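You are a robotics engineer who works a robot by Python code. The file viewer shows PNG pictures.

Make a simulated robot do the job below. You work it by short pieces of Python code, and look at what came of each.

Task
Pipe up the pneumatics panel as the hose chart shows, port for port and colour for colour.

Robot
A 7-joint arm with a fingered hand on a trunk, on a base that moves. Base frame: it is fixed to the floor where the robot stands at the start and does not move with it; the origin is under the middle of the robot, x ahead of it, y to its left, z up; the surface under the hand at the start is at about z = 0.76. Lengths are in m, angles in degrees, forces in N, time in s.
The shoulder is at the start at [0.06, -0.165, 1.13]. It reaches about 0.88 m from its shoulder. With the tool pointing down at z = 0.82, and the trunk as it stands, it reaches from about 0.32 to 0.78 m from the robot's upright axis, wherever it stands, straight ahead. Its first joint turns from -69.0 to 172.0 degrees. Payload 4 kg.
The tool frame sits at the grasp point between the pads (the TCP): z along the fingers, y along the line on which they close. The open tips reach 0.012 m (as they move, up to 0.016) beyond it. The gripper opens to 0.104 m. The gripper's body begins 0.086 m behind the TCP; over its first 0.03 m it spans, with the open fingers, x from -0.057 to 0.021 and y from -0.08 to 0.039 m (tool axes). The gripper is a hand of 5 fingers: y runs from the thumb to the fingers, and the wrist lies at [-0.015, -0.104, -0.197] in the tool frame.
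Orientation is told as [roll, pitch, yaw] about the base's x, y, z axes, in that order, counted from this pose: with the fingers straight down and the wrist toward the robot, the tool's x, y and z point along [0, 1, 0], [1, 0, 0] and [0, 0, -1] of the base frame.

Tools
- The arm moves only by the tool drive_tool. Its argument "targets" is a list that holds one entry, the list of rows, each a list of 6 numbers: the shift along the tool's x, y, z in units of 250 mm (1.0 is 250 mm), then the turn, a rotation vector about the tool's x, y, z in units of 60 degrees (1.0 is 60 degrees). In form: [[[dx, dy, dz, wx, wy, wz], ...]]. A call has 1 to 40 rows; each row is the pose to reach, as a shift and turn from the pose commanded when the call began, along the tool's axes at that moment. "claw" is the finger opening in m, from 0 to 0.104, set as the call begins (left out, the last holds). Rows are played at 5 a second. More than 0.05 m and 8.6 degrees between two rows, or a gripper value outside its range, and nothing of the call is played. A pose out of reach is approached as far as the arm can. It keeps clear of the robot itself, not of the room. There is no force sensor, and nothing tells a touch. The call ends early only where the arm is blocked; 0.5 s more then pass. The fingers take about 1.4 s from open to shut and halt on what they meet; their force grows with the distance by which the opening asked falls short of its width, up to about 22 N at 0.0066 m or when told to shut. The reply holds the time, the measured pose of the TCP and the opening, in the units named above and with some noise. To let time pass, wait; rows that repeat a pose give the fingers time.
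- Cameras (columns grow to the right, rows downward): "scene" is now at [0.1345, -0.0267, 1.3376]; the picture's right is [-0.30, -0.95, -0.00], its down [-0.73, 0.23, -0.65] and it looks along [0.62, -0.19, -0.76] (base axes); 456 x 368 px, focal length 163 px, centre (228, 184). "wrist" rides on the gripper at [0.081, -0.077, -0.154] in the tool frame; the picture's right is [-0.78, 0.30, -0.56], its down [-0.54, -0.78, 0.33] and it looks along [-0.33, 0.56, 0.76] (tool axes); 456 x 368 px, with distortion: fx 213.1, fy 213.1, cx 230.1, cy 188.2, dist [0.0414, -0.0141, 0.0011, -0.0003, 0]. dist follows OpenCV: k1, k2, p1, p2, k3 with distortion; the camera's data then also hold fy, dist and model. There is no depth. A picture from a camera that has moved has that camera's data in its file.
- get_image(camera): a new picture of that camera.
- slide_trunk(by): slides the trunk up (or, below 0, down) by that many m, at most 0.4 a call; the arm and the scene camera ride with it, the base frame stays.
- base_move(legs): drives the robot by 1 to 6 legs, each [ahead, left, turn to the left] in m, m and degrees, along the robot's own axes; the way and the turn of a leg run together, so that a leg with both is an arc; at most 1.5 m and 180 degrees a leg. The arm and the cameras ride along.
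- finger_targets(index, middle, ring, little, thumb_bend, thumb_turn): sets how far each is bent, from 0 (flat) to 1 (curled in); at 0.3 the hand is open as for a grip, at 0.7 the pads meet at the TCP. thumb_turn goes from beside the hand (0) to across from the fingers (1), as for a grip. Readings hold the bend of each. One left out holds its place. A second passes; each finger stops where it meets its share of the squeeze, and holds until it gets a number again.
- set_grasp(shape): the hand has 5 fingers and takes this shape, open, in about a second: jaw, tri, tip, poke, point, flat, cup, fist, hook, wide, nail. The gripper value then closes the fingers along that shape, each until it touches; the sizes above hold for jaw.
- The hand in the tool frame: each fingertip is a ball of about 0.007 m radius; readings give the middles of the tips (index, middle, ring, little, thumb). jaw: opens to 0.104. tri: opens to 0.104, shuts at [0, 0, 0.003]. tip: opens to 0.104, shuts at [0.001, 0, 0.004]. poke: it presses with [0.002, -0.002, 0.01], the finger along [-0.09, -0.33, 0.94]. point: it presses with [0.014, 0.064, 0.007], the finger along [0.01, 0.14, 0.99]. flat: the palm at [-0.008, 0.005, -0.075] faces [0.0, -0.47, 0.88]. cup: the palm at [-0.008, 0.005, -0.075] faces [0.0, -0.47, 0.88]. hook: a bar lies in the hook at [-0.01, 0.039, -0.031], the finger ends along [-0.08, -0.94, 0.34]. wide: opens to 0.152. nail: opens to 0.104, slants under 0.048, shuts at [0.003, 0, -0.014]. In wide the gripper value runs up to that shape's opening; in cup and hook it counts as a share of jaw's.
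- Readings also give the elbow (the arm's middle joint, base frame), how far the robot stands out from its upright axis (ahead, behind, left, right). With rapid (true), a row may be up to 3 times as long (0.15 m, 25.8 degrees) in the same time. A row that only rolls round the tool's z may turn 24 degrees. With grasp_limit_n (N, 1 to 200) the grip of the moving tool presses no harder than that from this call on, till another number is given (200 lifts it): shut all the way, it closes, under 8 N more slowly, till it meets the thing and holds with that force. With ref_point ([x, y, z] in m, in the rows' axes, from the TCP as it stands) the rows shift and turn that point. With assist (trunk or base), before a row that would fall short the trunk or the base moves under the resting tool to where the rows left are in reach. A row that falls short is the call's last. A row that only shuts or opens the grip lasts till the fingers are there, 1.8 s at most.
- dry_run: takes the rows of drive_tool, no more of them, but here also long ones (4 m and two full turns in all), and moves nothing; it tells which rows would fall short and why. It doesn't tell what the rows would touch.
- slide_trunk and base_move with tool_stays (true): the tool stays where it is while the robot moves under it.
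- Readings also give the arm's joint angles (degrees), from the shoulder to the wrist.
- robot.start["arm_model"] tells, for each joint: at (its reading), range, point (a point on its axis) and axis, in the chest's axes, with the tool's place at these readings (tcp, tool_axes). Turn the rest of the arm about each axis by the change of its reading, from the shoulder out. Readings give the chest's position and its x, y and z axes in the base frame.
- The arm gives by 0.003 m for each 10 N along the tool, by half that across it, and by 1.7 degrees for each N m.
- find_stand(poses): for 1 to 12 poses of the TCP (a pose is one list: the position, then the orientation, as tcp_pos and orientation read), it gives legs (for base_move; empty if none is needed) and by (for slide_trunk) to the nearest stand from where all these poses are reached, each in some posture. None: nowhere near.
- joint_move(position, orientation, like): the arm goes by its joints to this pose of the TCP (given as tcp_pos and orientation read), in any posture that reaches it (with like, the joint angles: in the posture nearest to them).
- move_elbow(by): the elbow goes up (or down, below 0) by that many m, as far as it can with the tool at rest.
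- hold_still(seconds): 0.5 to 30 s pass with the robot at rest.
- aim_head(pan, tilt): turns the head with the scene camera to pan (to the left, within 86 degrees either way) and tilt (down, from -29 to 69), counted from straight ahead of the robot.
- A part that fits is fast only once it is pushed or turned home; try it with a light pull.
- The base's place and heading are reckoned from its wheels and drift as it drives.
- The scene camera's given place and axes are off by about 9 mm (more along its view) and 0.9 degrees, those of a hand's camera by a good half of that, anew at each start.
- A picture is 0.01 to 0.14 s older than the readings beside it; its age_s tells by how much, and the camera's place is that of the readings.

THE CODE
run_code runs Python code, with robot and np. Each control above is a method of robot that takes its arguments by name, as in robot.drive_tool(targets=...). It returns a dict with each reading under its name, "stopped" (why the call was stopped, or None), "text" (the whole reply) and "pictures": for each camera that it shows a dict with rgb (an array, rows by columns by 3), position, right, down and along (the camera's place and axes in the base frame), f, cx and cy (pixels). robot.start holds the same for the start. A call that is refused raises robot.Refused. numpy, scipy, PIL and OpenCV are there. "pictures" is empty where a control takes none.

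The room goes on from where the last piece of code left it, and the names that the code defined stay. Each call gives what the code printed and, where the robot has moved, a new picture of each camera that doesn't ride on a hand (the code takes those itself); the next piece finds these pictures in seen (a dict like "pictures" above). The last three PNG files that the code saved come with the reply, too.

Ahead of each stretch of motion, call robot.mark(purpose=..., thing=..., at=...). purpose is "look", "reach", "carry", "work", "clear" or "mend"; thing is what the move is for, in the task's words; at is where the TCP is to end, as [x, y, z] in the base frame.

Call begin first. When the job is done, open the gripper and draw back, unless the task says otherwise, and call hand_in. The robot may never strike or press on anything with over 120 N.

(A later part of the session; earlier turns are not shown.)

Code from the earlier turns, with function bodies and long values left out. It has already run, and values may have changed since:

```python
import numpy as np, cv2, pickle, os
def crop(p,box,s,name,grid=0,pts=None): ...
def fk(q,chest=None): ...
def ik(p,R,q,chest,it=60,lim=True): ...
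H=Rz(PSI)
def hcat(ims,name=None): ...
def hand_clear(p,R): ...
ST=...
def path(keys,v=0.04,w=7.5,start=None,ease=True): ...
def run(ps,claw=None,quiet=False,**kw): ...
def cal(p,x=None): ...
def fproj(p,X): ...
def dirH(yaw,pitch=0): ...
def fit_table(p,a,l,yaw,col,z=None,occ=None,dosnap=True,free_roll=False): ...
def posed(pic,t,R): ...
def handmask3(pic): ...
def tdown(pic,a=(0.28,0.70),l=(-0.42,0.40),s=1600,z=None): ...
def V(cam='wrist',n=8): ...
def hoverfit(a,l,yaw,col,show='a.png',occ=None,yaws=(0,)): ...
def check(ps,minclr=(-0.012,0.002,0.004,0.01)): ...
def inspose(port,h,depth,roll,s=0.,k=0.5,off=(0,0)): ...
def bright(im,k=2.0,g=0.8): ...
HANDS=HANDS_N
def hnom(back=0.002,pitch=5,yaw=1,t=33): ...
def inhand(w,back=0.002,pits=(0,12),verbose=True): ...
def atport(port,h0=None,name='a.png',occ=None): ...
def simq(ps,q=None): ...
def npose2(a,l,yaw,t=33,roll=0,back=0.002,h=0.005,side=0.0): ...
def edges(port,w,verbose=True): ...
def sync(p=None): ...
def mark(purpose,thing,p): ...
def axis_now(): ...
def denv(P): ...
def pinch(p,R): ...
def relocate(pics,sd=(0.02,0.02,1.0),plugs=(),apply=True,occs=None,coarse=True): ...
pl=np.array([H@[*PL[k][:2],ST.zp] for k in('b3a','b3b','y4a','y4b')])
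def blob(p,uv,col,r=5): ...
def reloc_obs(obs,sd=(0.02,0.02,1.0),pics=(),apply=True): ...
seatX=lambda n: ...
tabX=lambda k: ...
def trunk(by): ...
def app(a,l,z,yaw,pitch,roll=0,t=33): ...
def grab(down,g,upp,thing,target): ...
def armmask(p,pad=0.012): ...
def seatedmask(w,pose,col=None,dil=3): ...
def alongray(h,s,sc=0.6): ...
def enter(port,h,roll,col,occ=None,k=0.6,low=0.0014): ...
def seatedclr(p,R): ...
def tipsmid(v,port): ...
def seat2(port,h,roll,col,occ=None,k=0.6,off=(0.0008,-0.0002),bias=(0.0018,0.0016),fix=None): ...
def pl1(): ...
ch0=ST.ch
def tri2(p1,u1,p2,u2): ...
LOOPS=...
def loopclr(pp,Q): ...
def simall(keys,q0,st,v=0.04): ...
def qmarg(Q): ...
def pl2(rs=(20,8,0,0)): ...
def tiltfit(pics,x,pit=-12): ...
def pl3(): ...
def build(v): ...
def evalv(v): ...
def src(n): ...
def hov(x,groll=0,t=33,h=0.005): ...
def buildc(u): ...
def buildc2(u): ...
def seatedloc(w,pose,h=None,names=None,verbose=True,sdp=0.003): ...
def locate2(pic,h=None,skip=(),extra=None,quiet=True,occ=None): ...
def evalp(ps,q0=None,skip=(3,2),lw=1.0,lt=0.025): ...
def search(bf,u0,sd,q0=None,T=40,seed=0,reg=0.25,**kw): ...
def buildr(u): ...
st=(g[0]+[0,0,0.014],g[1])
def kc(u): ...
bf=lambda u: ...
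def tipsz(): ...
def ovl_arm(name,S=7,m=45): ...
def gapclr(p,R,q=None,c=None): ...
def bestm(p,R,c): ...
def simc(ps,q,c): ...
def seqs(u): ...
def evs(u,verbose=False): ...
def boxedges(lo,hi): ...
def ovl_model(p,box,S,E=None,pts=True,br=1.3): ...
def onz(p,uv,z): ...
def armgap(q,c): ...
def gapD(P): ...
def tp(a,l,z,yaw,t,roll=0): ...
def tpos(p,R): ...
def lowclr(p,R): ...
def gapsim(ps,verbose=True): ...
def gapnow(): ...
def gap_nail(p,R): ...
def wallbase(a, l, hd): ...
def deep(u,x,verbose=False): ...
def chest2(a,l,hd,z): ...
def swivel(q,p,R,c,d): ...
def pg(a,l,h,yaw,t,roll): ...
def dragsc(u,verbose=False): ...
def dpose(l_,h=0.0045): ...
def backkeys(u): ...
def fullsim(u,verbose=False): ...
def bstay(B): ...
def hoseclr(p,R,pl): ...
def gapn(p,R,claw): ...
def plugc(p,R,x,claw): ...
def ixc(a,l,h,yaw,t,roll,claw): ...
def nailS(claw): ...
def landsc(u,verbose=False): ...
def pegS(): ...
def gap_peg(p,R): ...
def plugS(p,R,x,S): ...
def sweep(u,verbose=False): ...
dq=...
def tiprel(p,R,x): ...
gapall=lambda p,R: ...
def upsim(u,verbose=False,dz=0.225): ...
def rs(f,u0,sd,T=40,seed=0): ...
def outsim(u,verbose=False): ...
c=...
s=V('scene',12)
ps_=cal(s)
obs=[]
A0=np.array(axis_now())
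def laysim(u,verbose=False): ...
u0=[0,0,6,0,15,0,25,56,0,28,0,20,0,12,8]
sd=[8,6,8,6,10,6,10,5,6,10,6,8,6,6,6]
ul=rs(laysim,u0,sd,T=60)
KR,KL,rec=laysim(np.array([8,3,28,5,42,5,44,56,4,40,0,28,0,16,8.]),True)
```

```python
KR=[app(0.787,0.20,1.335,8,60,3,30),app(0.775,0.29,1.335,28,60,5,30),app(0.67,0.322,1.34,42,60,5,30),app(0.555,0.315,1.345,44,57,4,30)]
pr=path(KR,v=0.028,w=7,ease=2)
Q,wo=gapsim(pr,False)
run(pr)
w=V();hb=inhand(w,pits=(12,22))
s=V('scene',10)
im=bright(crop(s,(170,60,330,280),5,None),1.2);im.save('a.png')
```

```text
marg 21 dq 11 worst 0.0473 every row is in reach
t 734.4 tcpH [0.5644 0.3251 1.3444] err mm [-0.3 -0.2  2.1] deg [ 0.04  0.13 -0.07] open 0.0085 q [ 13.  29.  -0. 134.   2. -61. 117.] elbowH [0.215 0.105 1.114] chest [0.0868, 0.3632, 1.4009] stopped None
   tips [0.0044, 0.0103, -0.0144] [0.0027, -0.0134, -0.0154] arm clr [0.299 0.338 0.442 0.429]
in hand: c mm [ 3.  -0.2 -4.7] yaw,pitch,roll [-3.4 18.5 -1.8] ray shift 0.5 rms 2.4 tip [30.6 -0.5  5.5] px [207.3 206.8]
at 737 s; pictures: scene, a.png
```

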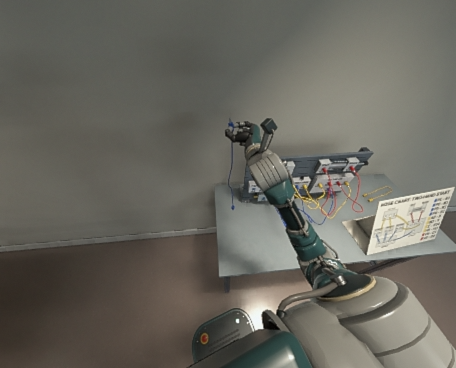

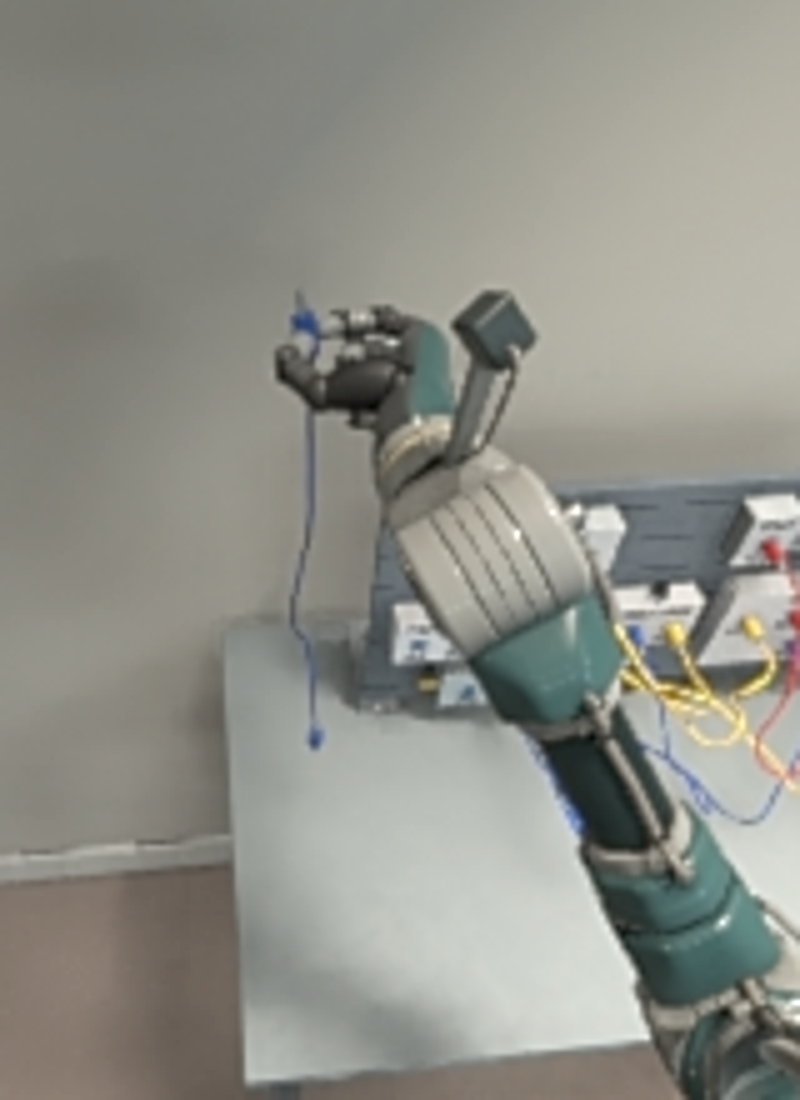

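```python
sync(w);ps_=cal(s);v=blob(s,(233.2,207.8),'b',r=3);print(v)
for z in (0.84,0.87,0.90,0.93):print((H.T@onz(ps_,*v,z)).round(3))
print(pinch(ST.cp,ST.cR))
c=(ST.ch[0]-[0,0,0.1],ST.ch[1]);st=(ST.cp-[0,0,0.1],ST.cR)
GS=npose2(0.525,0.165,10,33,0,h=0.0125)
KL=[app(0.52,0.265,1.14,40,42,0,30),app(0.487,0.20,1.01,28,26,0,30),app(0.492,0.172,0.875,16,5,0,31),(GS[0]+[0,0,0.02]-dirH(10)*0.008,GS[1]),GS]
pl=path(KL,v=0.03,w=7,ease=2,start=st)
ch0=ST.ch;ST.ch=c
Q,mg,dq=simq(pl);print(len(pl),qmarg(Q),dq,loopclr(pl,Q));print(Q[::3].round());print(np.min([hand_clear(*x) for x in pl],0).round(3))
ST.ch=ch0
print(LOOPS)
```

```text
[232.66  207.123]
Traceback (most recent call last):
  File "code423", line 2, in <module>
    for z in (0.84,0.87,0.90,0.93):print((H.T@onz(ps_,*v,z)).round(3))
                                              ~~~^^^^^^^^^^
TypeError: onz() takes 3 positional arguments but 4 were given
at 737 s; pictures: none, as the robot has not moved
```

```python
for z in (0.84,0.87,0.90,0.93):print((H.T@onz(ps_,v,z)).round(3))
print(pinch(ST.cp,ST.cR))
c=(ST.ch[0]-[0,0,0.1],ST.ch[1]);st=(ST.cp-[0,0,0.1],ST.cR)
GS=npose2(0.525,0.165,10,33,0,h=0.0125)
KL=[app(0.52,0.265,1.14,40,42,0,30),app(0.487,0.20,1.01,28,26,0,30),app(0.492,0.172,0.875,16,5,0,31),(GS[0]+[0,0,0.02]-dirH(10)*0.008,GS[1]),GS]
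pl=path(KL,v=0.03,w=7,ease=2,start=st)
ch0=ST.ch;ST.ch=c
Q,mg,dq=simq(pl);print(len(pl),qmarg(Q),dq,loopclr(pl,Q));print(Q[::3].round());print(np.min([hand_clear(*x) for x in pl],0).round(3))
ST.ch=ch0
print(LOOPS)
```

```text
[0.479 0.441 0.84 ]
[0.46  0.438 0.87 ]
[0.441 0.435 0.9  ]
[0.421 0.433 0.93 ]
[0.5551 0.3145 1.344 ]
21 14.809410070311742 7.024995400452042 {}
[[ 10.  29.   0. 134.   1. -61. 117.]
 [ -2.  30.   2. 137.  -5. -63. 115.]
 [-13.  29.   4. 136. -12. -63. 115.]
 [-18.  25.   4. 131. -19. -65. 116.]
 [-13.  23.  -0. 119. -22. -74. 114.]
 [ -8.  18.  -3. 103. -27. -74. 119.]
 [ -2.  16.  -5.  87. -31. -67. 125.]]
[0.006 0.095 0.436 0.266]
{'Y': [(0.6, 0.075, 1.05), (0.55, 0.05, 1.02), (0.52, 0.0, 0.97), (0.5, -0.06, 0.93), (0.55, 0.0, 0.92), (0.6, 0.019, 0.93)], 'B1': [(0.6, 0.063, 0.93), (0.52, 0.06, 0.91), (0.44, 0.04, 0.83), (0.52, 0.055, 0.82), (0.6, 0.061, 0.835)], 'R': [(0.6, -0.056, 0.93), (0.52, -0.06, 0.88), (0.46, -0.08, 0.8), (0.6, -0.1, 0.93), (0.52, -0.13, 0.88), (0.47, -0.21, 0.82), (0.53, -0.3, 0.88), (0.6, -0.34, 0.93)], 'C2': [(0.6, -0.3, 1.05), (0.53, -0.31, 1.02), (0.47, -0.3, 0.9), (0.53, -0.29, 0.9), (0.6, -0.29, 0.93)], 'Z': [(0.6, 0.028, 1.05), (0.54, 0.02, 1.02), (0.48, -0.02, 0.95), (0.47, -0.07, 0.92), (0.52, -0.13, 0.91), (0.6, -0.19, 0.93)], 'V4': [[0.6, -0.242, 0.935], [0.54, -0.235, 0.91], [0.47, -0.2, 0.83], [0.455, -0.14, 0.775]], 'V1': [[0.6, -0.26, 0.9], [0.53, -0.235, 0.85], [0.475, -0.18, 0.77], [0.55, -0.12, 0.79], [0.6, -0.03, 0.835]]}
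at 737 s; pictures: none, as the robot has not moved
```

```python
r=trunk(-0.10)
pl=path(KL,v=0.028,w=7,ease=2)
check(pl)
if ST.ok:
    run(pl[:-6],quiet=False)
    w=V();hb=inhand(w,pits=(12,22))
    s=V('scene',10)
    hcat([crop(w,(0,0,456,368),1.5,None),bright(crop(s,(190,150,320,290),3.94,None),1.2)],'a.png')
    print([pinch(*p_).round(3) for p_ in pl[-7:]])
```

```text
t 739.8 tcpH [0.5666 0.325  1.245 ] err mm [ 4.3 -0.9  4.7] deg [-0.01 -0.2  -0.05] open 0.0085 q [ 13.  29.  -0. 134.   2. -61. 117.] elbowH [0.209 0.103 1.013] chest [0.0848, 0.365, 1.3] stopped None
   tips [0.0044, 0.0103, -0.0144] [0.0027, -0.0134, -0.0154] arm clr [0.203 0.283 0.424 0.432]
rows 23 hand [0.006 0.095 0.436 0.267] [22 20 20  0] arm [0.097 0.187 0.423 0.389] [21 21  1 21] margin 8.0 q [ -2.  16.  -5.  86. -31. -67. 125.] elbow [0.1  0.14 0.97]
t 743.6 tcpH [0.5077 0.1694 0.8452] err mm [ 6.7 -1.   3.2] deg [-0.12 -0.21  0.17] open 0.0082 q [ -9.  20.  -3. 107. -26. -75. 117.] elbowH [0.087 0.118 0.982] chest [0.0843, 0.3651, 1.2997] stopped None
   tips [0.0032, 0.0098, -0.0145] [0.0027, -0.0134, -0.0154] arm clr [0.177 0.224 0.487 0.426]
in hand: c mm [ 3.3 -0.2 -4.5] yaw,pitch,roll [-3.3 20.4  1.1] ray shift 0.2 rms 2.4 tip [30.  -0.2  6.4] px [207.8 206.7]
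[array([0.495, 0.169, 0.855]), array([0.502, 0.166, 0.83 ]), array([0.511, 0.164, 0.805]), array([0.518, 0.164, 0.785]), array([0.522, 0.164, 0.775]), array([0.523, 0.165, 0.773]), array([0.523, 0.165, 0.773])]
at 744 s; pictures: scene, a.png
```

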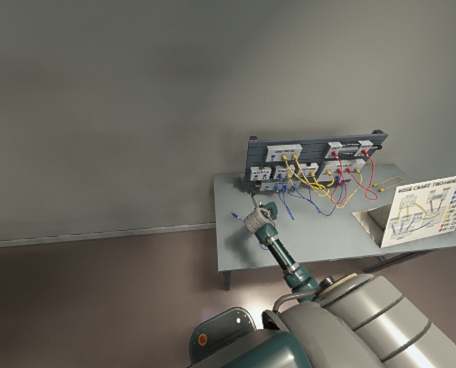

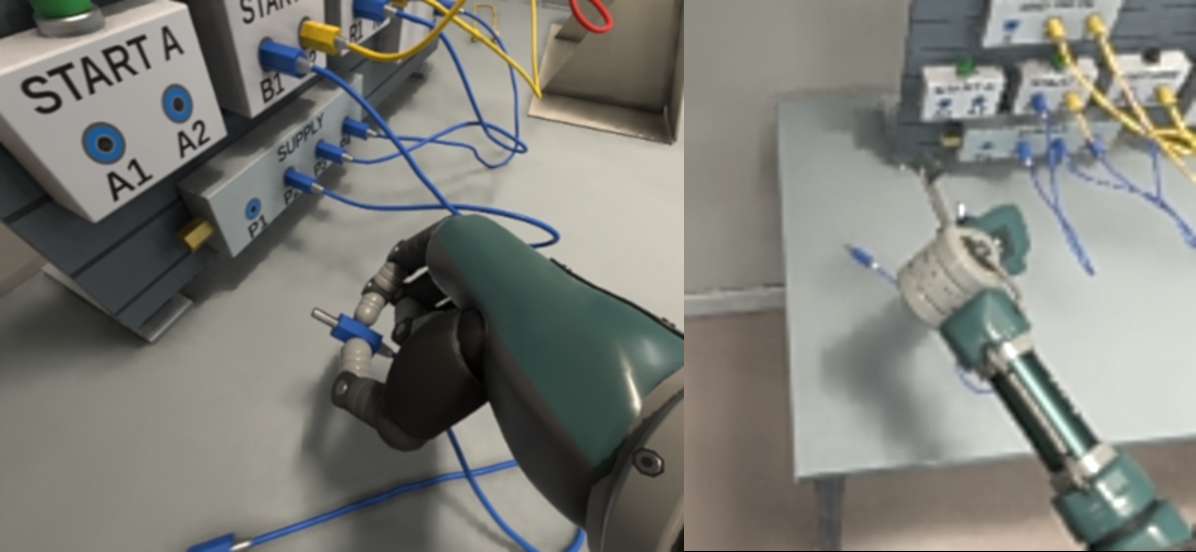

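```python
sync(w)
ps=path([(GS[0]+[0,0,0.02]-dirH(10)*0.008,GS[1]),GS],v=0.022,w=6,ease=1)
run(ps,quiet=True);print(tipsz())
run([GS]*3,claw=0.026,grasp_limit_n=200)
print(tipsz())
w=V();sync(w)
x_,uv,rms=fit_table(cal(w),0.525,0.165,10,'b',occ=handmask3(w),dosnap=False);print(x_,rms);print(tiprel(ST.cp,ST.cR,x_))
crop(w,(170,150,310,290),6,'a.png')
```

```text
[0.0148 0.0172]
t 748.4 tcpH [0.5303 0.1647 0.7622] err mm [ 1.2 -0.7  2.6] deg [ 0.1   0.02 -0.12] open 0.0271 q [ -2.  16.  -4.  87. -31. -67. 124.] elbowH [0.117 0.149 0.972] chest [0.0871, 0.3642, 1.3002] stopped None
   tips [0.002, 0.0206, -0.014] [0.0021, -0.0207, -0.0151] arm clr [0.1   0.185 0.496 0.388]
[0.0148 0.0158]
[  0.5278   0.1661 -15.8283  -0.523 ] 5.18928126425067
[[ 0.0048 -0.022   0.0076]
 [-0.0136  0.015   0.0087]]
at 748 s; pictures: scene, a.png
```

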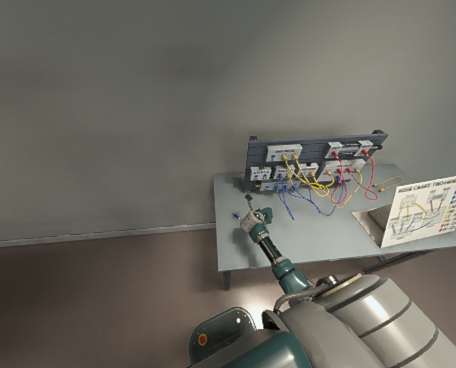

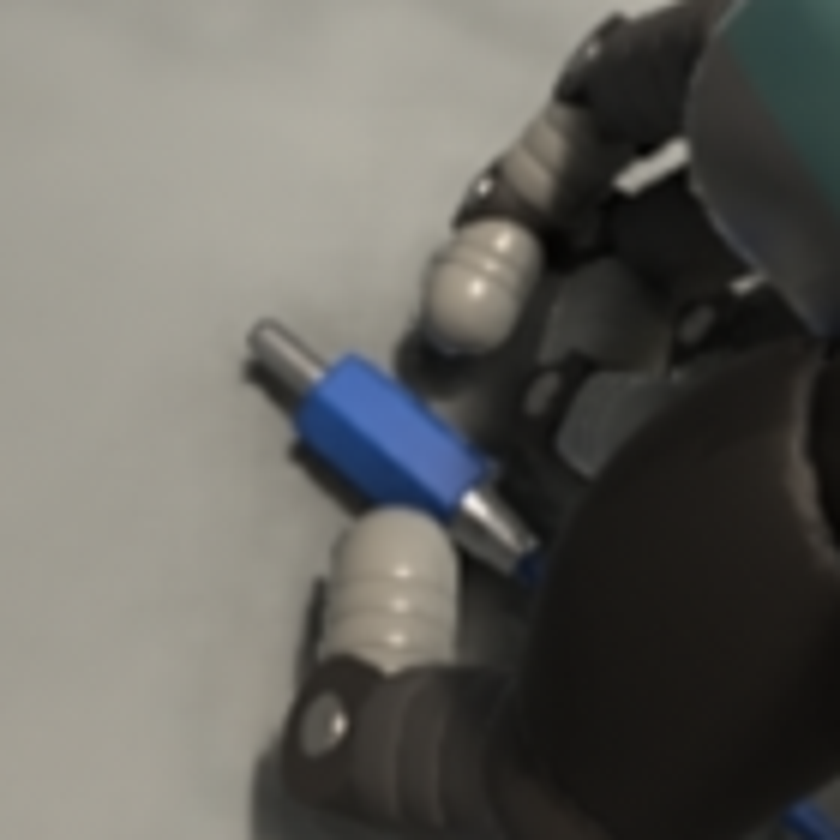

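```python
x=hoverfit(0.528,0.166,-13,'b',show='a.png',yaws=(0,8))
for n in ['atport','seat2','inspose','align','enter','drive','more','edges','release','exitkeys','pull','retry','resync','entrylook','locate2','seatedloc','carrymids']:
    try:
        print('#####',n); src(n)
    except Exception as e: print(n,'ERR',e)
```

```text
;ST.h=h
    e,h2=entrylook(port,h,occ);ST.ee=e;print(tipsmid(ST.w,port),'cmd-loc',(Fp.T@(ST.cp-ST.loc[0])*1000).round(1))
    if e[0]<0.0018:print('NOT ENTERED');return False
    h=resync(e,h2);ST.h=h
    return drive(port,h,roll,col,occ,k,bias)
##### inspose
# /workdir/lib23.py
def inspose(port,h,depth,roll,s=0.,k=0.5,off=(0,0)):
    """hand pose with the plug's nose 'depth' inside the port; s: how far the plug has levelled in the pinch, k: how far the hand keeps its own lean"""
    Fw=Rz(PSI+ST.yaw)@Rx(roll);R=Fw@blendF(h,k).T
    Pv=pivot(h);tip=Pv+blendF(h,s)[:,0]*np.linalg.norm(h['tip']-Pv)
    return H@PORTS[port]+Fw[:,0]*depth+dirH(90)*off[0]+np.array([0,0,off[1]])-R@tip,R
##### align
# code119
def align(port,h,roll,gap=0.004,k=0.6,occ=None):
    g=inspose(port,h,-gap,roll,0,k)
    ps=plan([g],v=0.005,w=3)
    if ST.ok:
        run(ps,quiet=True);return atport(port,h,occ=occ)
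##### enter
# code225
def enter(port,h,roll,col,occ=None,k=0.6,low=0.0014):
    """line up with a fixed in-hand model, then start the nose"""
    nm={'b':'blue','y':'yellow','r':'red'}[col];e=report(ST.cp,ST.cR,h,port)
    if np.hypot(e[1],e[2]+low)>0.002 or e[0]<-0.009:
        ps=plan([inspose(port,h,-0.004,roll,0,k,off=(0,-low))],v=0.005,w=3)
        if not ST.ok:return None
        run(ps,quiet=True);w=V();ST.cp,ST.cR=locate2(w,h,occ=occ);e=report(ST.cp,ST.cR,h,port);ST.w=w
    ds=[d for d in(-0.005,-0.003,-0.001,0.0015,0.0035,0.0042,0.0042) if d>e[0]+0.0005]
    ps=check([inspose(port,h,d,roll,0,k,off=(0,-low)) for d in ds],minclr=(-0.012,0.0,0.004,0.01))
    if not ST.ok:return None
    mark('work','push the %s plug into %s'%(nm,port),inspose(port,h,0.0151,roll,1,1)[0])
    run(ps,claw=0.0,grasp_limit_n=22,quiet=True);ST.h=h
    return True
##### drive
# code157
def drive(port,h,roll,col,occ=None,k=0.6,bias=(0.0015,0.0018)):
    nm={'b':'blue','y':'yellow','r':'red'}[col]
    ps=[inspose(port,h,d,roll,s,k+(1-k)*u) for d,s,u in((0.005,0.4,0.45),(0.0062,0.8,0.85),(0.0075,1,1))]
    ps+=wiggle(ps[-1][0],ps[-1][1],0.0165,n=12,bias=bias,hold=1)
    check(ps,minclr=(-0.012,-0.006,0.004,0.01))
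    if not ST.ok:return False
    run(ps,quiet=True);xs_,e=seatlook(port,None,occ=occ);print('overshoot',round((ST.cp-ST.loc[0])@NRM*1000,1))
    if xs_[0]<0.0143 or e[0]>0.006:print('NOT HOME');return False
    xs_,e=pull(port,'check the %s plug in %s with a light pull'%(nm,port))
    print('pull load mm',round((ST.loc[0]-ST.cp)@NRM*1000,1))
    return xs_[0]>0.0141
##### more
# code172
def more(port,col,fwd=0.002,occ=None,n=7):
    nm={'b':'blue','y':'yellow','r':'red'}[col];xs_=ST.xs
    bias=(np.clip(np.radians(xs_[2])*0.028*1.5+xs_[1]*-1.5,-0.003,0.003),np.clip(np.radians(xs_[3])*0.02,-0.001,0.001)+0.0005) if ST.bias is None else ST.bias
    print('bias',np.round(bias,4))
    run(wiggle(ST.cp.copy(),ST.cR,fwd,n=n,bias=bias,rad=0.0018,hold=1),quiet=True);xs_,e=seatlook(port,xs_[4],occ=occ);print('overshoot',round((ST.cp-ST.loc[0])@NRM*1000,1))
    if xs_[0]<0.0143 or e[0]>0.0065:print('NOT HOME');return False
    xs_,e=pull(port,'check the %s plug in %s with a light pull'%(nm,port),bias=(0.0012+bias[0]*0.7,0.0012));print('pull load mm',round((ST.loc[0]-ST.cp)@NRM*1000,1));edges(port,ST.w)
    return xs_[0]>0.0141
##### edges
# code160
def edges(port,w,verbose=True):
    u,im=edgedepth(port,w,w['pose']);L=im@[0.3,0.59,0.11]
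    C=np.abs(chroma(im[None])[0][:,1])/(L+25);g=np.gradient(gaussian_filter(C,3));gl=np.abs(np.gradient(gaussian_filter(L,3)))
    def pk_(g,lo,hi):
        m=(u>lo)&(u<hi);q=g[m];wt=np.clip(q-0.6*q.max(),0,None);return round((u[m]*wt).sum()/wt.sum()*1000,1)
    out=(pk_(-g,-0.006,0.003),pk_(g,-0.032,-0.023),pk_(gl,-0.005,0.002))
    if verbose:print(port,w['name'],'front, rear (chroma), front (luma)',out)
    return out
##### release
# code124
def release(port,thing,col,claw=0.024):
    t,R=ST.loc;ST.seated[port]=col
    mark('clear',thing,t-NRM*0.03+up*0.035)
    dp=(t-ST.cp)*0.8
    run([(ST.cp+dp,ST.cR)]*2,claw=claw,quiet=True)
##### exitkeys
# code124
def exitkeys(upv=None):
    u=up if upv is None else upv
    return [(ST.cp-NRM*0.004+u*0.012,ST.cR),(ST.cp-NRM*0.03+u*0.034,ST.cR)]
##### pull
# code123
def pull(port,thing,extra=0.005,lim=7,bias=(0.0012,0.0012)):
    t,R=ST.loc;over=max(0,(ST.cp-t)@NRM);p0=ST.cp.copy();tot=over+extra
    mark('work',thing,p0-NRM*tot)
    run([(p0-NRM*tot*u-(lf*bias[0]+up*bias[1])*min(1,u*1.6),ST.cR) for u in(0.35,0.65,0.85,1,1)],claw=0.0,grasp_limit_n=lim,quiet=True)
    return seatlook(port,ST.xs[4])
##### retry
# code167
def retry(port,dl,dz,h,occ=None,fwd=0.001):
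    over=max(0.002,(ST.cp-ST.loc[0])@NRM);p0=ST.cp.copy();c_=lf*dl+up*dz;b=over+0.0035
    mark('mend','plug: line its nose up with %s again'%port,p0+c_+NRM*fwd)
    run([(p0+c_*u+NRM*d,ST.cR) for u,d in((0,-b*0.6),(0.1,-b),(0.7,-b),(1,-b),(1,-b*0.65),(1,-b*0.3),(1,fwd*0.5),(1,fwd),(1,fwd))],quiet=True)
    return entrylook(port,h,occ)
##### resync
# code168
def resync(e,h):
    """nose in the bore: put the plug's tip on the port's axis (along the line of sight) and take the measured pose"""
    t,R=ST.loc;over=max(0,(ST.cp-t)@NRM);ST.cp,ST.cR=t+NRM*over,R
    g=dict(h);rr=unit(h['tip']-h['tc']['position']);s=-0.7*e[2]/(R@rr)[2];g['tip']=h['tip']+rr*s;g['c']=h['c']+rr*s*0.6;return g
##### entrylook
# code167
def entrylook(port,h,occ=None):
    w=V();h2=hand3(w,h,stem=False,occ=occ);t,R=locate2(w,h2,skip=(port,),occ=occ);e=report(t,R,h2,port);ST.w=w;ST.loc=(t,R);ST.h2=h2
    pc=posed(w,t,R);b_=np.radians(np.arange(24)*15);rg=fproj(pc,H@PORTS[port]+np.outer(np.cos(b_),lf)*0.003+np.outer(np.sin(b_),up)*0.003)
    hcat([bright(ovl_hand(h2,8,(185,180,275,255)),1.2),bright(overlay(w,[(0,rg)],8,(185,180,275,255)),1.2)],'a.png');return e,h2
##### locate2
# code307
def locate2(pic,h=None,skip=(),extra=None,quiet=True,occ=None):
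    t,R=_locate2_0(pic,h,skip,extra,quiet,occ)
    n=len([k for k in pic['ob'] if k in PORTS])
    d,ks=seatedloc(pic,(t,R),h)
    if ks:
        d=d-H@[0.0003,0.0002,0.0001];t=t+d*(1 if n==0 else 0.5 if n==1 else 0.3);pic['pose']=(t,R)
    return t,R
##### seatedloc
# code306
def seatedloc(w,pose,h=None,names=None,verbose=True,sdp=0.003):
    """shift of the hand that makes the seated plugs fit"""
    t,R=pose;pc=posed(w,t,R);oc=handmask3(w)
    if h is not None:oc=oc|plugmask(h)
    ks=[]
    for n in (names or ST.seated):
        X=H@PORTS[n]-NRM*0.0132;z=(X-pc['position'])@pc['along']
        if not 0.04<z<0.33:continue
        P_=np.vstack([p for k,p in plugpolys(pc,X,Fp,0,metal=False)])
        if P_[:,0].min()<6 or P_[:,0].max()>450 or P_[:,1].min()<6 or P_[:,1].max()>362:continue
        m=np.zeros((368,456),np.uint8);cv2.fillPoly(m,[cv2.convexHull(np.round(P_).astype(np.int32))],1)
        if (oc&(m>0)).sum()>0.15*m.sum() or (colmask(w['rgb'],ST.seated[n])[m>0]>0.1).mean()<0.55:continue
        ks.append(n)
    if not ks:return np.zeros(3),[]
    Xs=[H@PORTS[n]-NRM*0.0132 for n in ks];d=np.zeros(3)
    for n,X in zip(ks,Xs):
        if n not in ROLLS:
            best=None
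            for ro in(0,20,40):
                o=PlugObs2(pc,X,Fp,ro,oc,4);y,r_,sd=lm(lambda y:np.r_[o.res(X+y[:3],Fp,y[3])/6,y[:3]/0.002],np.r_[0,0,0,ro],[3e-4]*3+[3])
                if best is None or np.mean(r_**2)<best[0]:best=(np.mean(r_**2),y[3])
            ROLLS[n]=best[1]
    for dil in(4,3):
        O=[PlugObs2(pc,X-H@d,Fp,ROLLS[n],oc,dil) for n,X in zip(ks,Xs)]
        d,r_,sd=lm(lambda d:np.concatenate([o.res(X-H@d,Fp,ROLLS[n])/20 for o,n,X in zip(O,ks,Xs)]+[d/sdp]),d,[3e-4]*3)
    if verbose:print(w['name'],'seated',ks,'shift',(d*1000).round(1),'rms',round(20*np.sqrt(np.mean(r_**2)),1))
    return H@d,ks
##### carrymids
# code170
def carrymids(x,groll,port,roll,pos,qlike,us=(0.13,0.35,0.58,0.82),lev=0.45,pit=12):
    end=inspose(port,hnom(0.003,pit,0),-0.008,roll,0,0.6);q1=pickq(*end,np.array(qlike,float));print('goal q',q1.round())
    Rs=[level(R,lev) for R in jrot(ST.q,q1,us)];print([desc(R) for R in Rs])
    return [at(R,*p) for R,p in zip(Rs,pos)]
at 748 s; pictures: a.png
```

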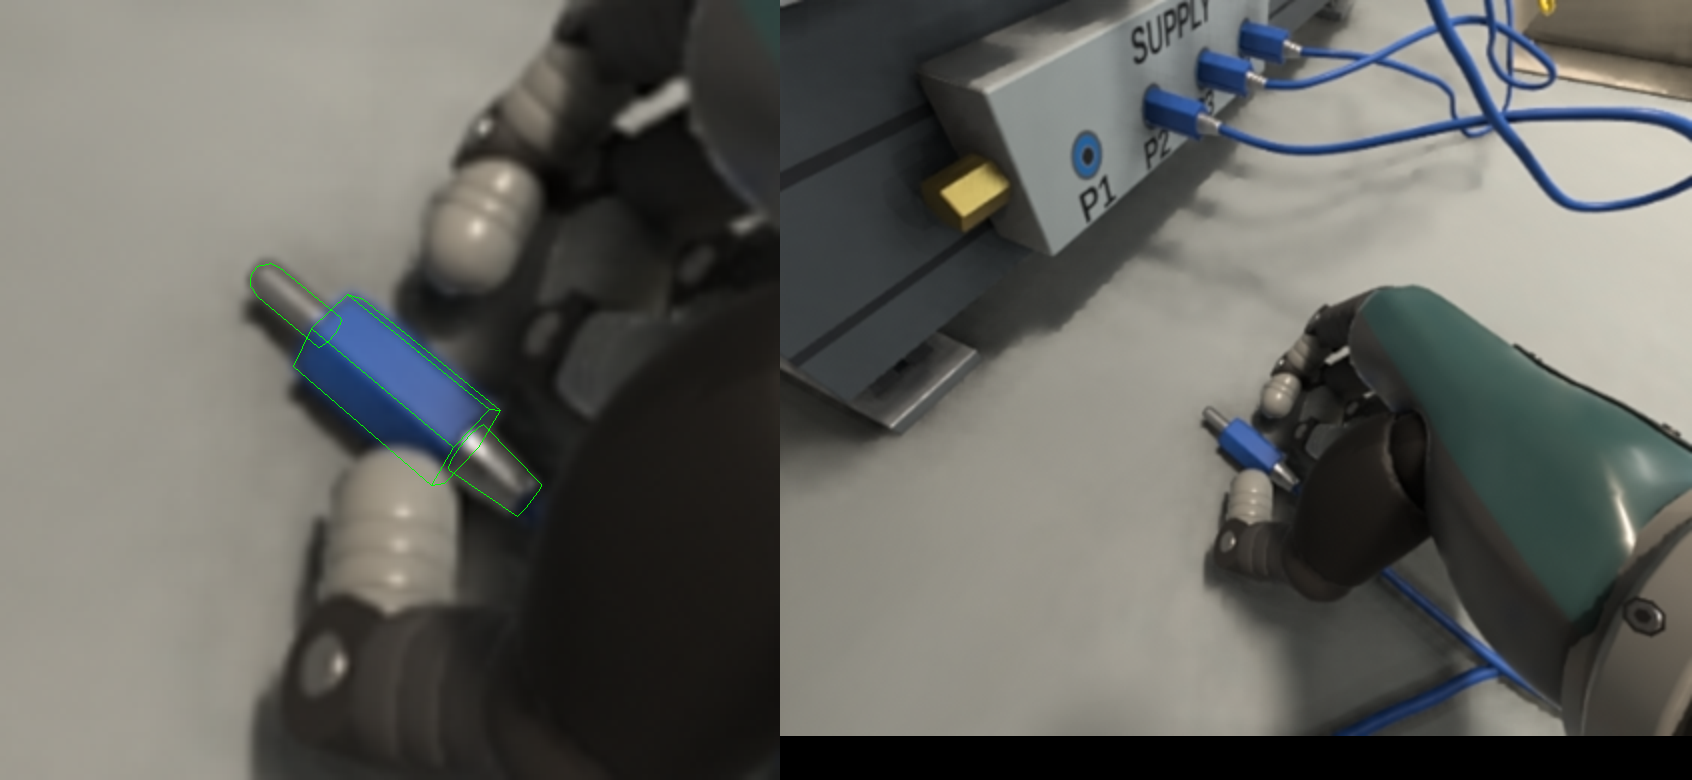

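```python
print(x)
for n in ['atport','seat2','seatedclr','tipsmid','report']:src(n)
ST.yaw
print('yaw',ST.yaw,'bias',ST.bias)
xg=np.array([x[0],x[1],x[2]+3])
g=npose2(*xg,33,0,h=0.004)
down=path([(g[0]+[0,0,0.005],g[1]),g],v=0.005,w=6,ease=1)
upp=[(g[0]+[0,0,z],g[1]) for z in (0.006,0.014)]
end=inspose('P1',hnom(0.003,8,0),-0.008,6,0,0.6)
mid=[app(0.553,0.148,0.808,-8,0,2),app(0.58,0.121,0.833,-2,-1,5)]
carry=path(mid+[end],v=0.022,w=6,ease=2,start=upp[-1])
check(down+upp+carry);Q,mg,dq=simq(down+upp+carry);print(loopclr(down+upp+carry,Q));print([pinch(*p_).round(3).tolist() for p_ in carry])
print([plugc(*p_,x,0.027) for p_ in down])
```

```text
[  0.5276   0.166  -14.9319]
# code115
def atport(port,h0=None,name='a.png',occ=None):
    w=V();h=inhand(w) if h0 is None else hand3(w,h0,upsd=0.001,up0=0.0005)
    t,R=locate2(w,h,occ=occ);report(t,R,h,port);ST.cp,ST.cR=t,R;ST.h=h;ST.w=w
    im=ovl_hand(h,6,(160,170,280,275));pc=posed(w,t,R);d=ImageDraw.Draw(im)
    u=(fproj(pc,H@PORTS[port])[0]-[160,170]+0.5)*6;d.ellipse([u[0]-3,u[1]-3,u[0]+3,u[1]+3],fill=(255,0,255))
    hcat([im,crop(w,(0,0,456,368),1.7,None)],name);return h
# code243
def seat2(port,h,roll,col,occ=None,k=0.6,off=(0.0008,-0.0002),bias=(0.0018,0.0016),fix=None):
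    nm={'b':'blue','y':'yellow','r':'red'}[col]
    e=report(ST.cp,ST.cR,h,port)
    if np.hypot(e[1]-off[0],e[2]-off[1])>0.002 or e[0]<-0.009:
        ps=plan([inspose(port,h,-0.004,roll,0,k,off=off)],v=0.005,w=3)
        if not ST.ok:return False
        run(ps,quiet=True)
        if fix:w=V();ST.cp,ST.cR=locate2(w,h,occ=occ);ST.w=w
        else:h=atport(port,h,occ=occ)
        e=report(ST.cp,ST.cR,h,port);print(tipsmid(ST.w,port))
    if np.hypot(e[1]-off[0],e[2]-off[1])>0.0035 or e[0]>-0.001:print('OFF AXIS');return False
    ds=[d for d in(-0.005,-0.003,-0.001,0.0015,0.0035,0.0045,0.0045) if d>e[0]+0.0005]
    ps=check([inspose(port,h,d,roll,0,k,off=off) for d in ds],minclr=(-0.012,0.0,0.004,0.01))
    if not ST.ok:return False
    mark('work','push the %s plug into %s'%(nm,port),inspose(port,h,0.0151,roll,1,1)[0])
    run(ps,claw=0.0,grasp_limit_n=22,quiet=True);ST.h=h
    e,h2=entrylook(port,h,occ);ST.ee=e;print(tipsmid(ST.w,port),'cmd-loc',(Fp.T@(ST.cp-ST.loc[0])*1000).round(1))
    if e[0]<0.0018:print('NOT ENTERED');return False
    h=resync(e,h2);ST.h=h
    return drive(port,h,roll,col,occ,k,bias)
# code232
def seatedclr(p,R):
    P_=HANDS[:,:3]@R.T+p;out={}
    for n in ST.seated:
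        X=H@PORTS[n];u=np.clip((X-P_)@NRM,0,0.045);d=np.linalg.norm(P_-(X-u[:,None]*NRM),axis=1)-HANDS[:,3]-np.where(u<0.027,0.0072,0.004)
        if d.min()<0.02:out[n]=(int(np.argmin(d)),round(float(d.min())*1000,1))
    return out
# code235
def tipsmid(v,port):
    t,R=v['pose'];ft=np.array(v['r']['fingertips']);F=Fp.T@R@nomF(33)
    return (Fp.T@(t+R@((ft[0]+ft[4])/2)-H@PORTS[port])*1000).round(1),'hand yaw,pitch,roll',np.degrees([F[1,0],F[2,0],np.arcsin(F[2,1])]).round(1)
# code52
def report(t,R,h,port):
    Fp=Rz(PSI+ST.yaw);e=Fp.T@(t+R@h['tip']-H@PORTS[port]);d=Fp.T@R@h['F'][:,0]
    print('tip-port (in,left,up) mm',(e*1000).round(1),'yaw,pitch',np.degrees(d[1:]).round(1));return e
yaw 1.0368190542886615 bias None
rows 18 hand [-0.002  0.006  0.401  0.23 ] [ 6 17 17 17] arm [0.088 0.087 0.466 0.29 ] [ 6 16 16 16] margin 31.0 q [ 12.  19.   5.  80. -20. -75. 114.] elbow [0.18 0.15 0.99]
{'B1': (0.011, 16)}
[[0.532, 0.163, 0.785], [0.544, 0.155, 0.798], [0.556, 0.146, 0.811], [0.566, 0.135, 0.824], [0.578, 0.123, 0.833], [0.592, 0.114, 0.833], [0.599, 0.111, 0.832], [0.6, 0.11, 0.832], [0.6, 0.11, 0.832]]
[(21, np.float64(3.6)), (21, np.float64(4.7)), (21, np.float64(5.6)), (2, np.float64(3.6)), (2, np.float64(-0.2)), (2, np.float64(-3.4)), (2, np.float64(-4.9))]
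at 748 s; pictures: scene
```

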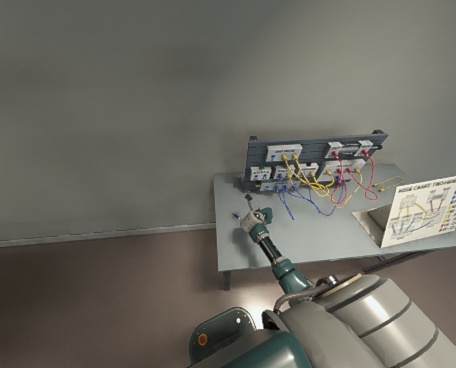

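```python
for ro in (0,3,6,9):
    for d,s_,k_ in ((-0.004,0,0.6),(0.0165,1,1)):
        p_=inspose('P1',hnom(0.003,8,0),d,ro,s_,k_);q,e=ik(*p_,Q[-1].copy(),ST.ch)
        print(ro,d,seatedclr(*p_),loopclr([p_],[q]),hand_clear(*p_).round(3))
```

```text
0 -0.004 {'P2': (6, 8.4)} {'B1': (0.012, 0)} [0.068 0.005 0.405 0.226]
0 0.0165 {'P2': (6, 5.7)} {'B1': (0.012, 0)} [0.068 0.004 0.411 0.215]
3 -0.004 {'P2': (6, 8.1)} {'B1': (0.011, 0)} [0.066 0.005 0.404 0.226]
3 0.0165 {'P2': (6, 5.1)} {'B1': (0.011, 0)} [0.067 0.003 0.409 0.215]
6 -0.004 {'P2': (7, 6.7)} {'B1': (0.011, 0)} [0.065 0.005 0.402 0.226]
6 0.0165 {'P2': (6, 4.7), 'B1': (13, 18.9)} {'B1': (0.011, 0)} [0.065 0.002 0.407 0.215]
9 -0.004 {'P2': (7, 4.2)} {'B1': (0.008, 0)} [0.063 0.005 0.401 0.226]
9 0.0165 {'P2': (7, 2.8), 'B1': (13, 17.6)} {'B1': (0.01, 0)} [0.064 0.002 0.406 0.215]
at 748 s; pictures: none, as the robot has not moved
```

```python
end=inspose('P1',hnom(0.003,8,0),-0.008,3,0,0.6)
mid=[app(0.553,0.148,0.808,-8,0,1),app(0.58,0.121,0.833,-2,-1,2.5)]
carry=path(mid+[end],v=0.022,w=6,ease=2,start=upp[-1])
mark('reach','blue hose, plug for P1 (deeper grip)',g[0])
ok=grab(down,g,upp,'blue hose, plug for P1',end[0])
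w=V();hb=inhand(w)
crop(w,(170,150,310,290),6,'a.png')
```

```text
closed to 0.013
lifted 0.0103
in hand: c mm [ 2.  -0.1 -3.8] yaw,pitch,roll [-0.   3.2 -8.9] ray shift 0.6 rms 2.3 tip [30.9  0.8 -1.9] px [206.7 212.3]
at 753 s; pictures: scene, a.png
```

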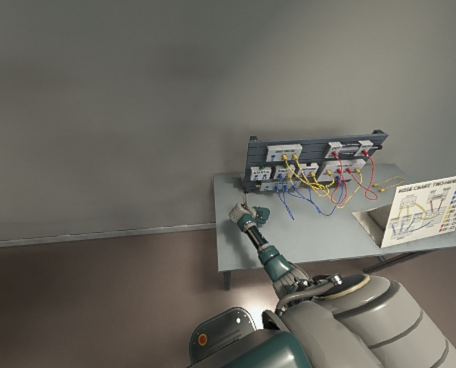

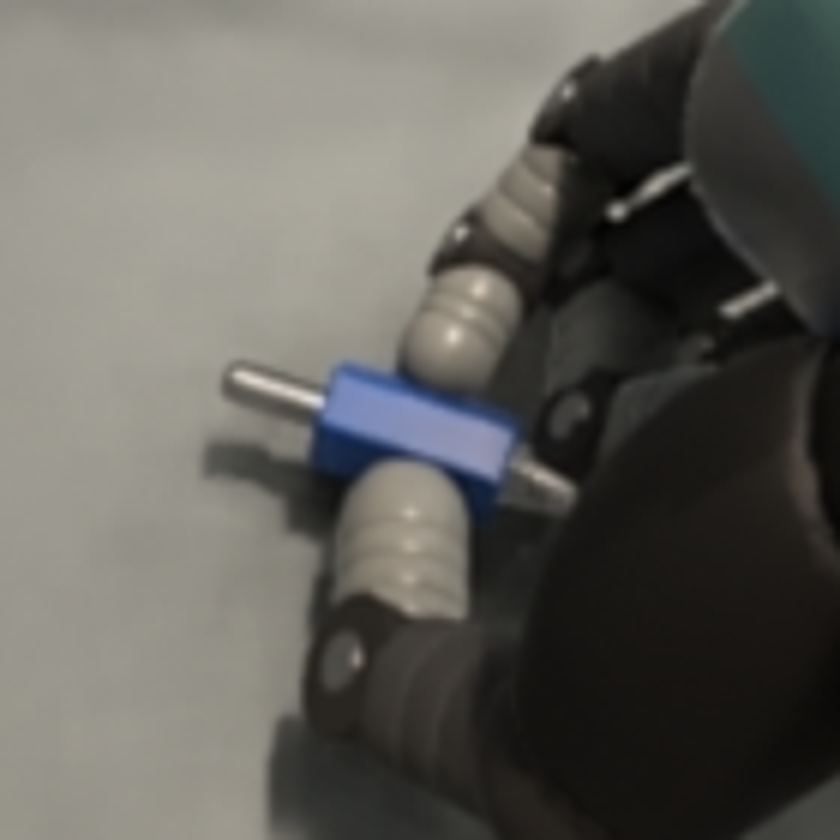

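```python
sync(w)
carry=path(mid+[end],v=0.022,w=6,ease=2)
check(carry)
if ST.ok:
    run(carry,claw=0.0,grasp_limit_n=18)
    h=atport('P1');print(tipsmid(ST.w,'P1'))
```

```text
rows 9 hand [0.018 0.006 0.403 0.23 ] [0 8 8 8] arm [0.11  0.086 0.448 0.29 ] [0 7 7 7] margin 30.0 q [ 12.  24.  -4.  79. -18. -77. 121.] elbow [0.18 0.12 1.  ]
t 754.8 tcpH [0.6061 0.1085 0.8201] err mm [ 0.4 -2.2  1.3] deg [-0.3  -0.2  -0.26] open 0.009 q [ 12.  24.  -4.  80. -18. -78. 121.] elbowH [0.205 0.131 1.   ] chest [0.0866, 0.3633, 1.3003] stopped None
   tips [0.0029, 0.0097, -0.0144] [0.0029, -0.0137, -0.0149] arm clr [0.169 0.087 0.446 0.29 ]
in hand: c mm [ 2.7 -0.3 -4.5] yaw,pitch,roll [ -2.9   4.  -11.4] ray shift -0.1 rms 2.6 tip [31.2 -0.  -1.8] px [206.8 211.4]
loc {'A2': 0.1, 'P1': 0.2} camdata-loc [-1.5 -1.4 -0.9]
W309 seated ['P4', 'P3', 'P2', 'B1', 'B2'] shift [ 0.2  0.4 -0.8] rms 4.0
tip-port (in,left,up) mm [-6.9  1.2 -3.5] yaw,pitch [-3.2  0.9]
(array([-37.3,   2.8,   0.7]), 'hand yaw,pitch,roll', array([-0. , -2.9,  2.7]))
at 755 s; pictures: scene, a.png
```

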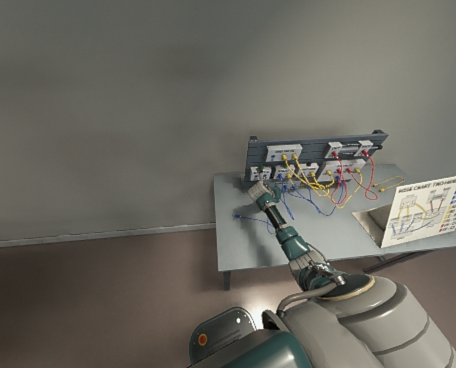

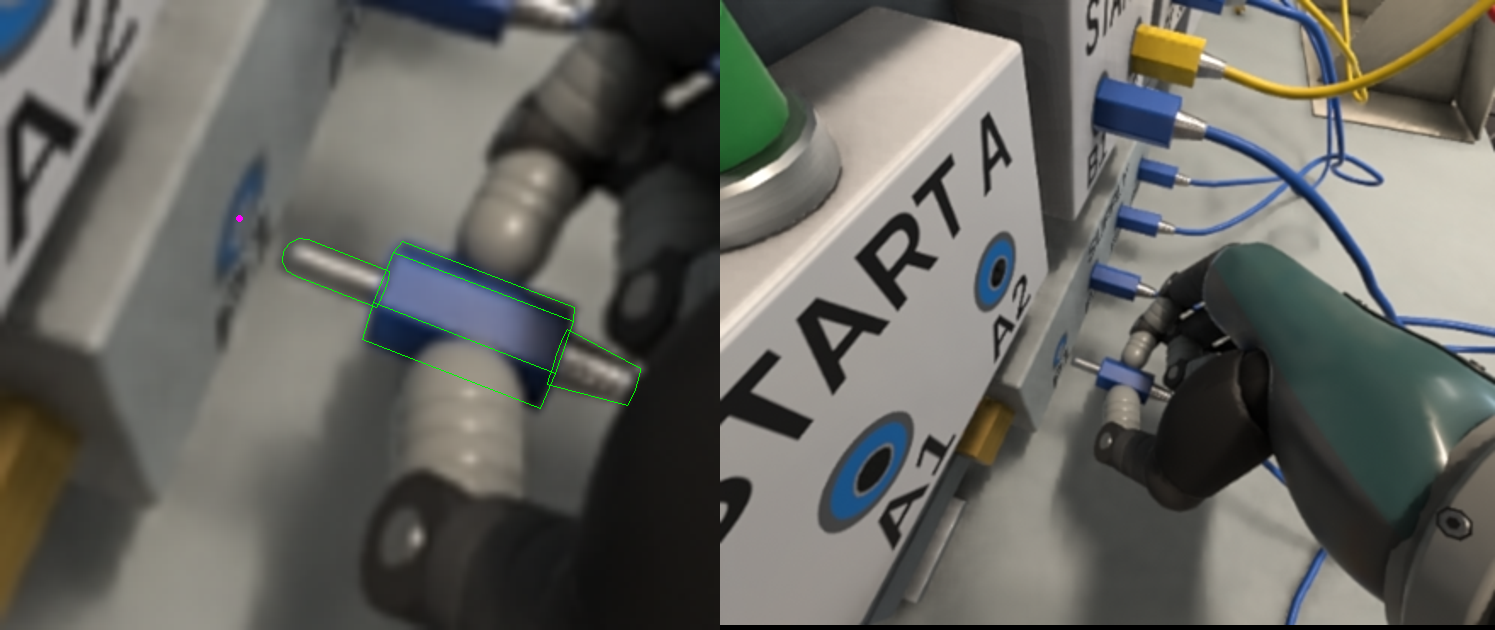

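```python
pc=posed(ST.w,ST.cp,ST.cR);src('onz');src('onplane');src('denv')
cam=H.T@pc['position'];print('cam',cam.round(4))
def hitp(uv,ax,val):
    # ray by numeric inversion of fproj
    from scipy.optimize import least_squares
    i=[k for k in range(3) if k!=ax]
    def X(y):
        P=np.zeros(3);P[ax]=val;P[i]=y;return P
    y0=(cam+H.T@pc['along']*0.06)[i]
    s_=least_squares(lambda y:fproj(pc,H@X(y))[0]-uv,y0,x_scale=0.01);return X(s_.x),s_.cost
for uv in ((2,175),(176,26),(100,92)):print(hitp(np.array(uv,float),0,0.6385))
for ro in (3,):
    for d,s_,k_ in ((-0.004,0,0.6),(0.0075,1,1),(0.0165,1,1)):
        p_=inspose('P1',h,d,ro,s_,k_);print(d,(H.T@(p_[0]+p_[1]@HANDS[18,:3])).round(4),(H.T@(p_[0]+p_[1]@HANDS[19,:3])).round(4),(denv((HANDS[:,:3]@p_[1].T+p_[0])@H)-HANDS[:,3])[1].round(3))
```

```text
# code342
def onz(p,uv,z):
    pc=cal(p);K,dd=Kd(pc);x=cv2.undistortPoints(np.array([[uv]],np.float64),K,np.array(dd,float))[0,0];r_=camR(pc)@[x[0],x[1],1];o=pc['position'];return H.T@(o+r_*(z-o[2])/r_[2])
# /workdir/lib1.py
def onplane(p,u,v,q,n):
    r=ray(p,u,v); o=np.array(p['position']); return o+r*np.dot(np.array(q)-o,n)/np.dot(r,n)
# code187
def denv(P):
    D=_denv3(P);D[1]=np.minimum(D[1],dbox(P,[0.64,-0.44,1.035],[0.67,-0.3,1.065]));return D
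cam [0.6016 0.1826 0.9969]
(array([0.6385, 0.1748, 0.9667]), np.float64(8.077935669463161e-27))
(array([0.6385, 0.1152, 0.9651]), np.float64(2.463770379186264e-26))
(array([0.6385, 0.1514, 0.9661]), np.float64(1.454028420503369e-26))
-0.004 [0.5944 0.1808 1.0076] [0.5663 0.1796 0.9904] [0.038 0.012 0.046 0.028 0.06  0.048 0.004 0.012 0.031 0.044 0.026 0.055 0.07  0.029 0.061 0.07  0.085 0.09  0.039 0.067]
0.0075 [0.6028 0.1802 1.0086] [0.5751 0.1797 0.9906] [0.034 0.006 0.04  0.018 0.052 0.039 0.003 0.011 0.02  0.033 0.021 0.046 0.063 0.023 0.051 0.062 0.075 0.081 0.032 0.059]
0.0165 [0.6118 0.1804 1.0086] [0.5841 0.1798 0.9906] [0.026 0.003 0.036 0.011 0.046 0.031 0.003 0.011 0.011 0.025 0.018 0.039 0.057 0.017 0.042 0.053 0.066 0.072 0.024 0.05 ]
at 755 s; pictures: none, as the robot has not moved
```

```python
ok=seat2('P1',h,3,'b',off=(0.0005,-0.0002),bias=(0.0023,0.0016),fix=True);print(ok)
try:edges('P1',ST.w)
except Exception as e:print(e)
```

```text
tip-port (in,left,up) mm [-6.9  1.2 -3.5] yaw,pitch [-3.2  0.9]
rows 1 hand [0.07  0.004 0.404 0.233] [0 0 0 0] arm [0.169 0.088 0.445 0.292] [0 0 0 0] margin 39.0 q [ 12.  24.  -4.  80. -18. -76. 121.] elbow [0.18 0.12 1.  ]
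loc {'A2': 0.2, 'P1': 0.3} camdata-loc [-2.2 -2.9 -0.8]
W310 seated ['P4', 'P3', 'P2', 'B1', 'B2'] shift [ 0.1  0.6 -0.4] rms 4.1
tip-port (in,left,up) mm [-5.4  1.  -1.3] yaw,pitch [-1.9  2.1]
(array([-35.9,   1.9,   2.4]), 'hand yaw,pitch,roll', array([ 1.3, -1.8,  3.3]))
rows 6 hand [0.07  0.004 0.404 0.224] [0 2 0 4] arm [0.169 0.08  0.445 0.284] [4 4 0 4] margin 39.0 q [ 13.  24.  -4.  78. -18. -75. 121.] elbow [0.19 0.12 1.  ]
in hand: c mm [ 2.3 -0.2 -4. ] yaw,pitch,roll [ -2.1   4.  -11.4] ray shift -0.1 rms 2.3 tip [30.4  0.4 -1.3] px [207.5 211.8]
loc {} camdata-loc [ 0. -0. -0.]
W311 seated ['P4', 'P3', 'B1', 'B2'] shift [1.8 5.  1.4] rms 3.9
tip-port (in,left,up) mm [3.8 1.9 1. ] yaw,pitch [-1.   2.5]
(array([-26.4,   2.4,   3.8]), 'hand yaw,pitch,roll', array([ 1.3, -1.4,  2.6])) cmd-loc [-0.1 -0.9 -0.5]
rows 16 hand [0.069 0.002 0.406 0.207] [ 5 14  0 14] arm [0.167 0.062 0.447 0.266] [ 5 15  0 15] margin 40.0 q [ 17.  23.  -4.  74. -19. -73. 122.] elbow [0.21 0.13 1.01]
loc {} camdata-loc [-0. -0.  0.]
W312 seated ['P4', 'P3', 'B1', 'B2'] shift [2.2 3.8 1.9] rms 4.0
P1 depth mm 15.5 side 1.4 yaw,pitch,roll [ -0.3  -0.3 -15.8] rms 2.3
tips rel plug centre (ahead,left,up) mm [-1.1  2.4  4.5]
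overshoot 6.8
loc {} camdata-loc [-0. -0.  0.]
W313 seated ['P4', 'P3', 'B1', 'B2'] shift [1.5 3.  1.5] rms 4.0
P1 depth mm 15.3 side 1.3 yaw,pitch,roll [ -0.9   0.9 -15.4] rms 2.5
tips rel plug centre (ahead,left,up) mm [-1.6  1.8  5.3]
pull load mm 2.7
True
P1 W313 front, rear (chroma), front (luma) (np.float64(0.3), np.float64(-26.0), np.float64(-0.7))
at 762 s; pictures: scene, a.png
```

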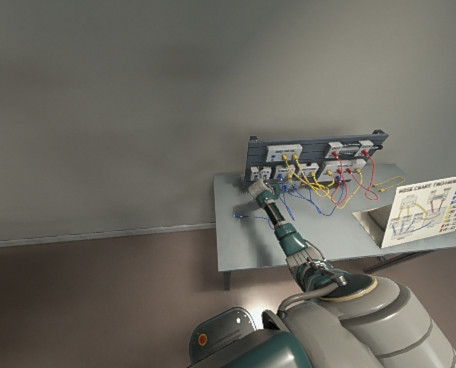

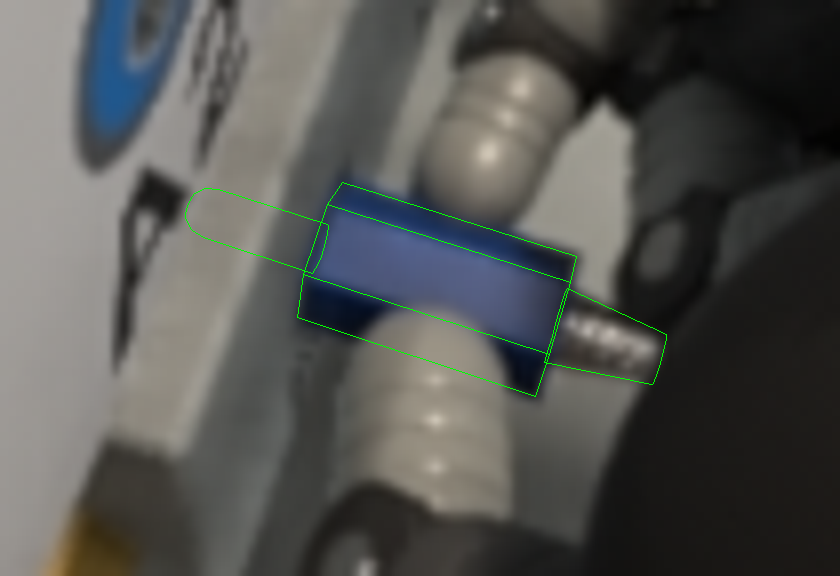

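```python
src('scenefit')
s=V('scene',14)
hcat([tdown(s,(0.28,0.68),(0.0,0.42),1800),bright(crop(s,(205,160,305,270),6.5,None),1.1)],'a.png')
crop(ST.w,(0,0,456,368),2,'b.png')
```

```text
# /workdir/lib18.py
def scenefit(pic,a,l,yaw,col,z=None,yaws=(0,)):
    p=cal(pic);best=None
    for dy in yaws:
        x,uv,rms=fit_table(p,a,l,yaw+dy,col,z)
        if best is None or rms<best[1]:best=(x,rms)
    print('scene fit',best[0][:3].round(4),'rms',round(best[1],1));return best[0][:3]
at 762 s; pictures: a.png, b.png
```

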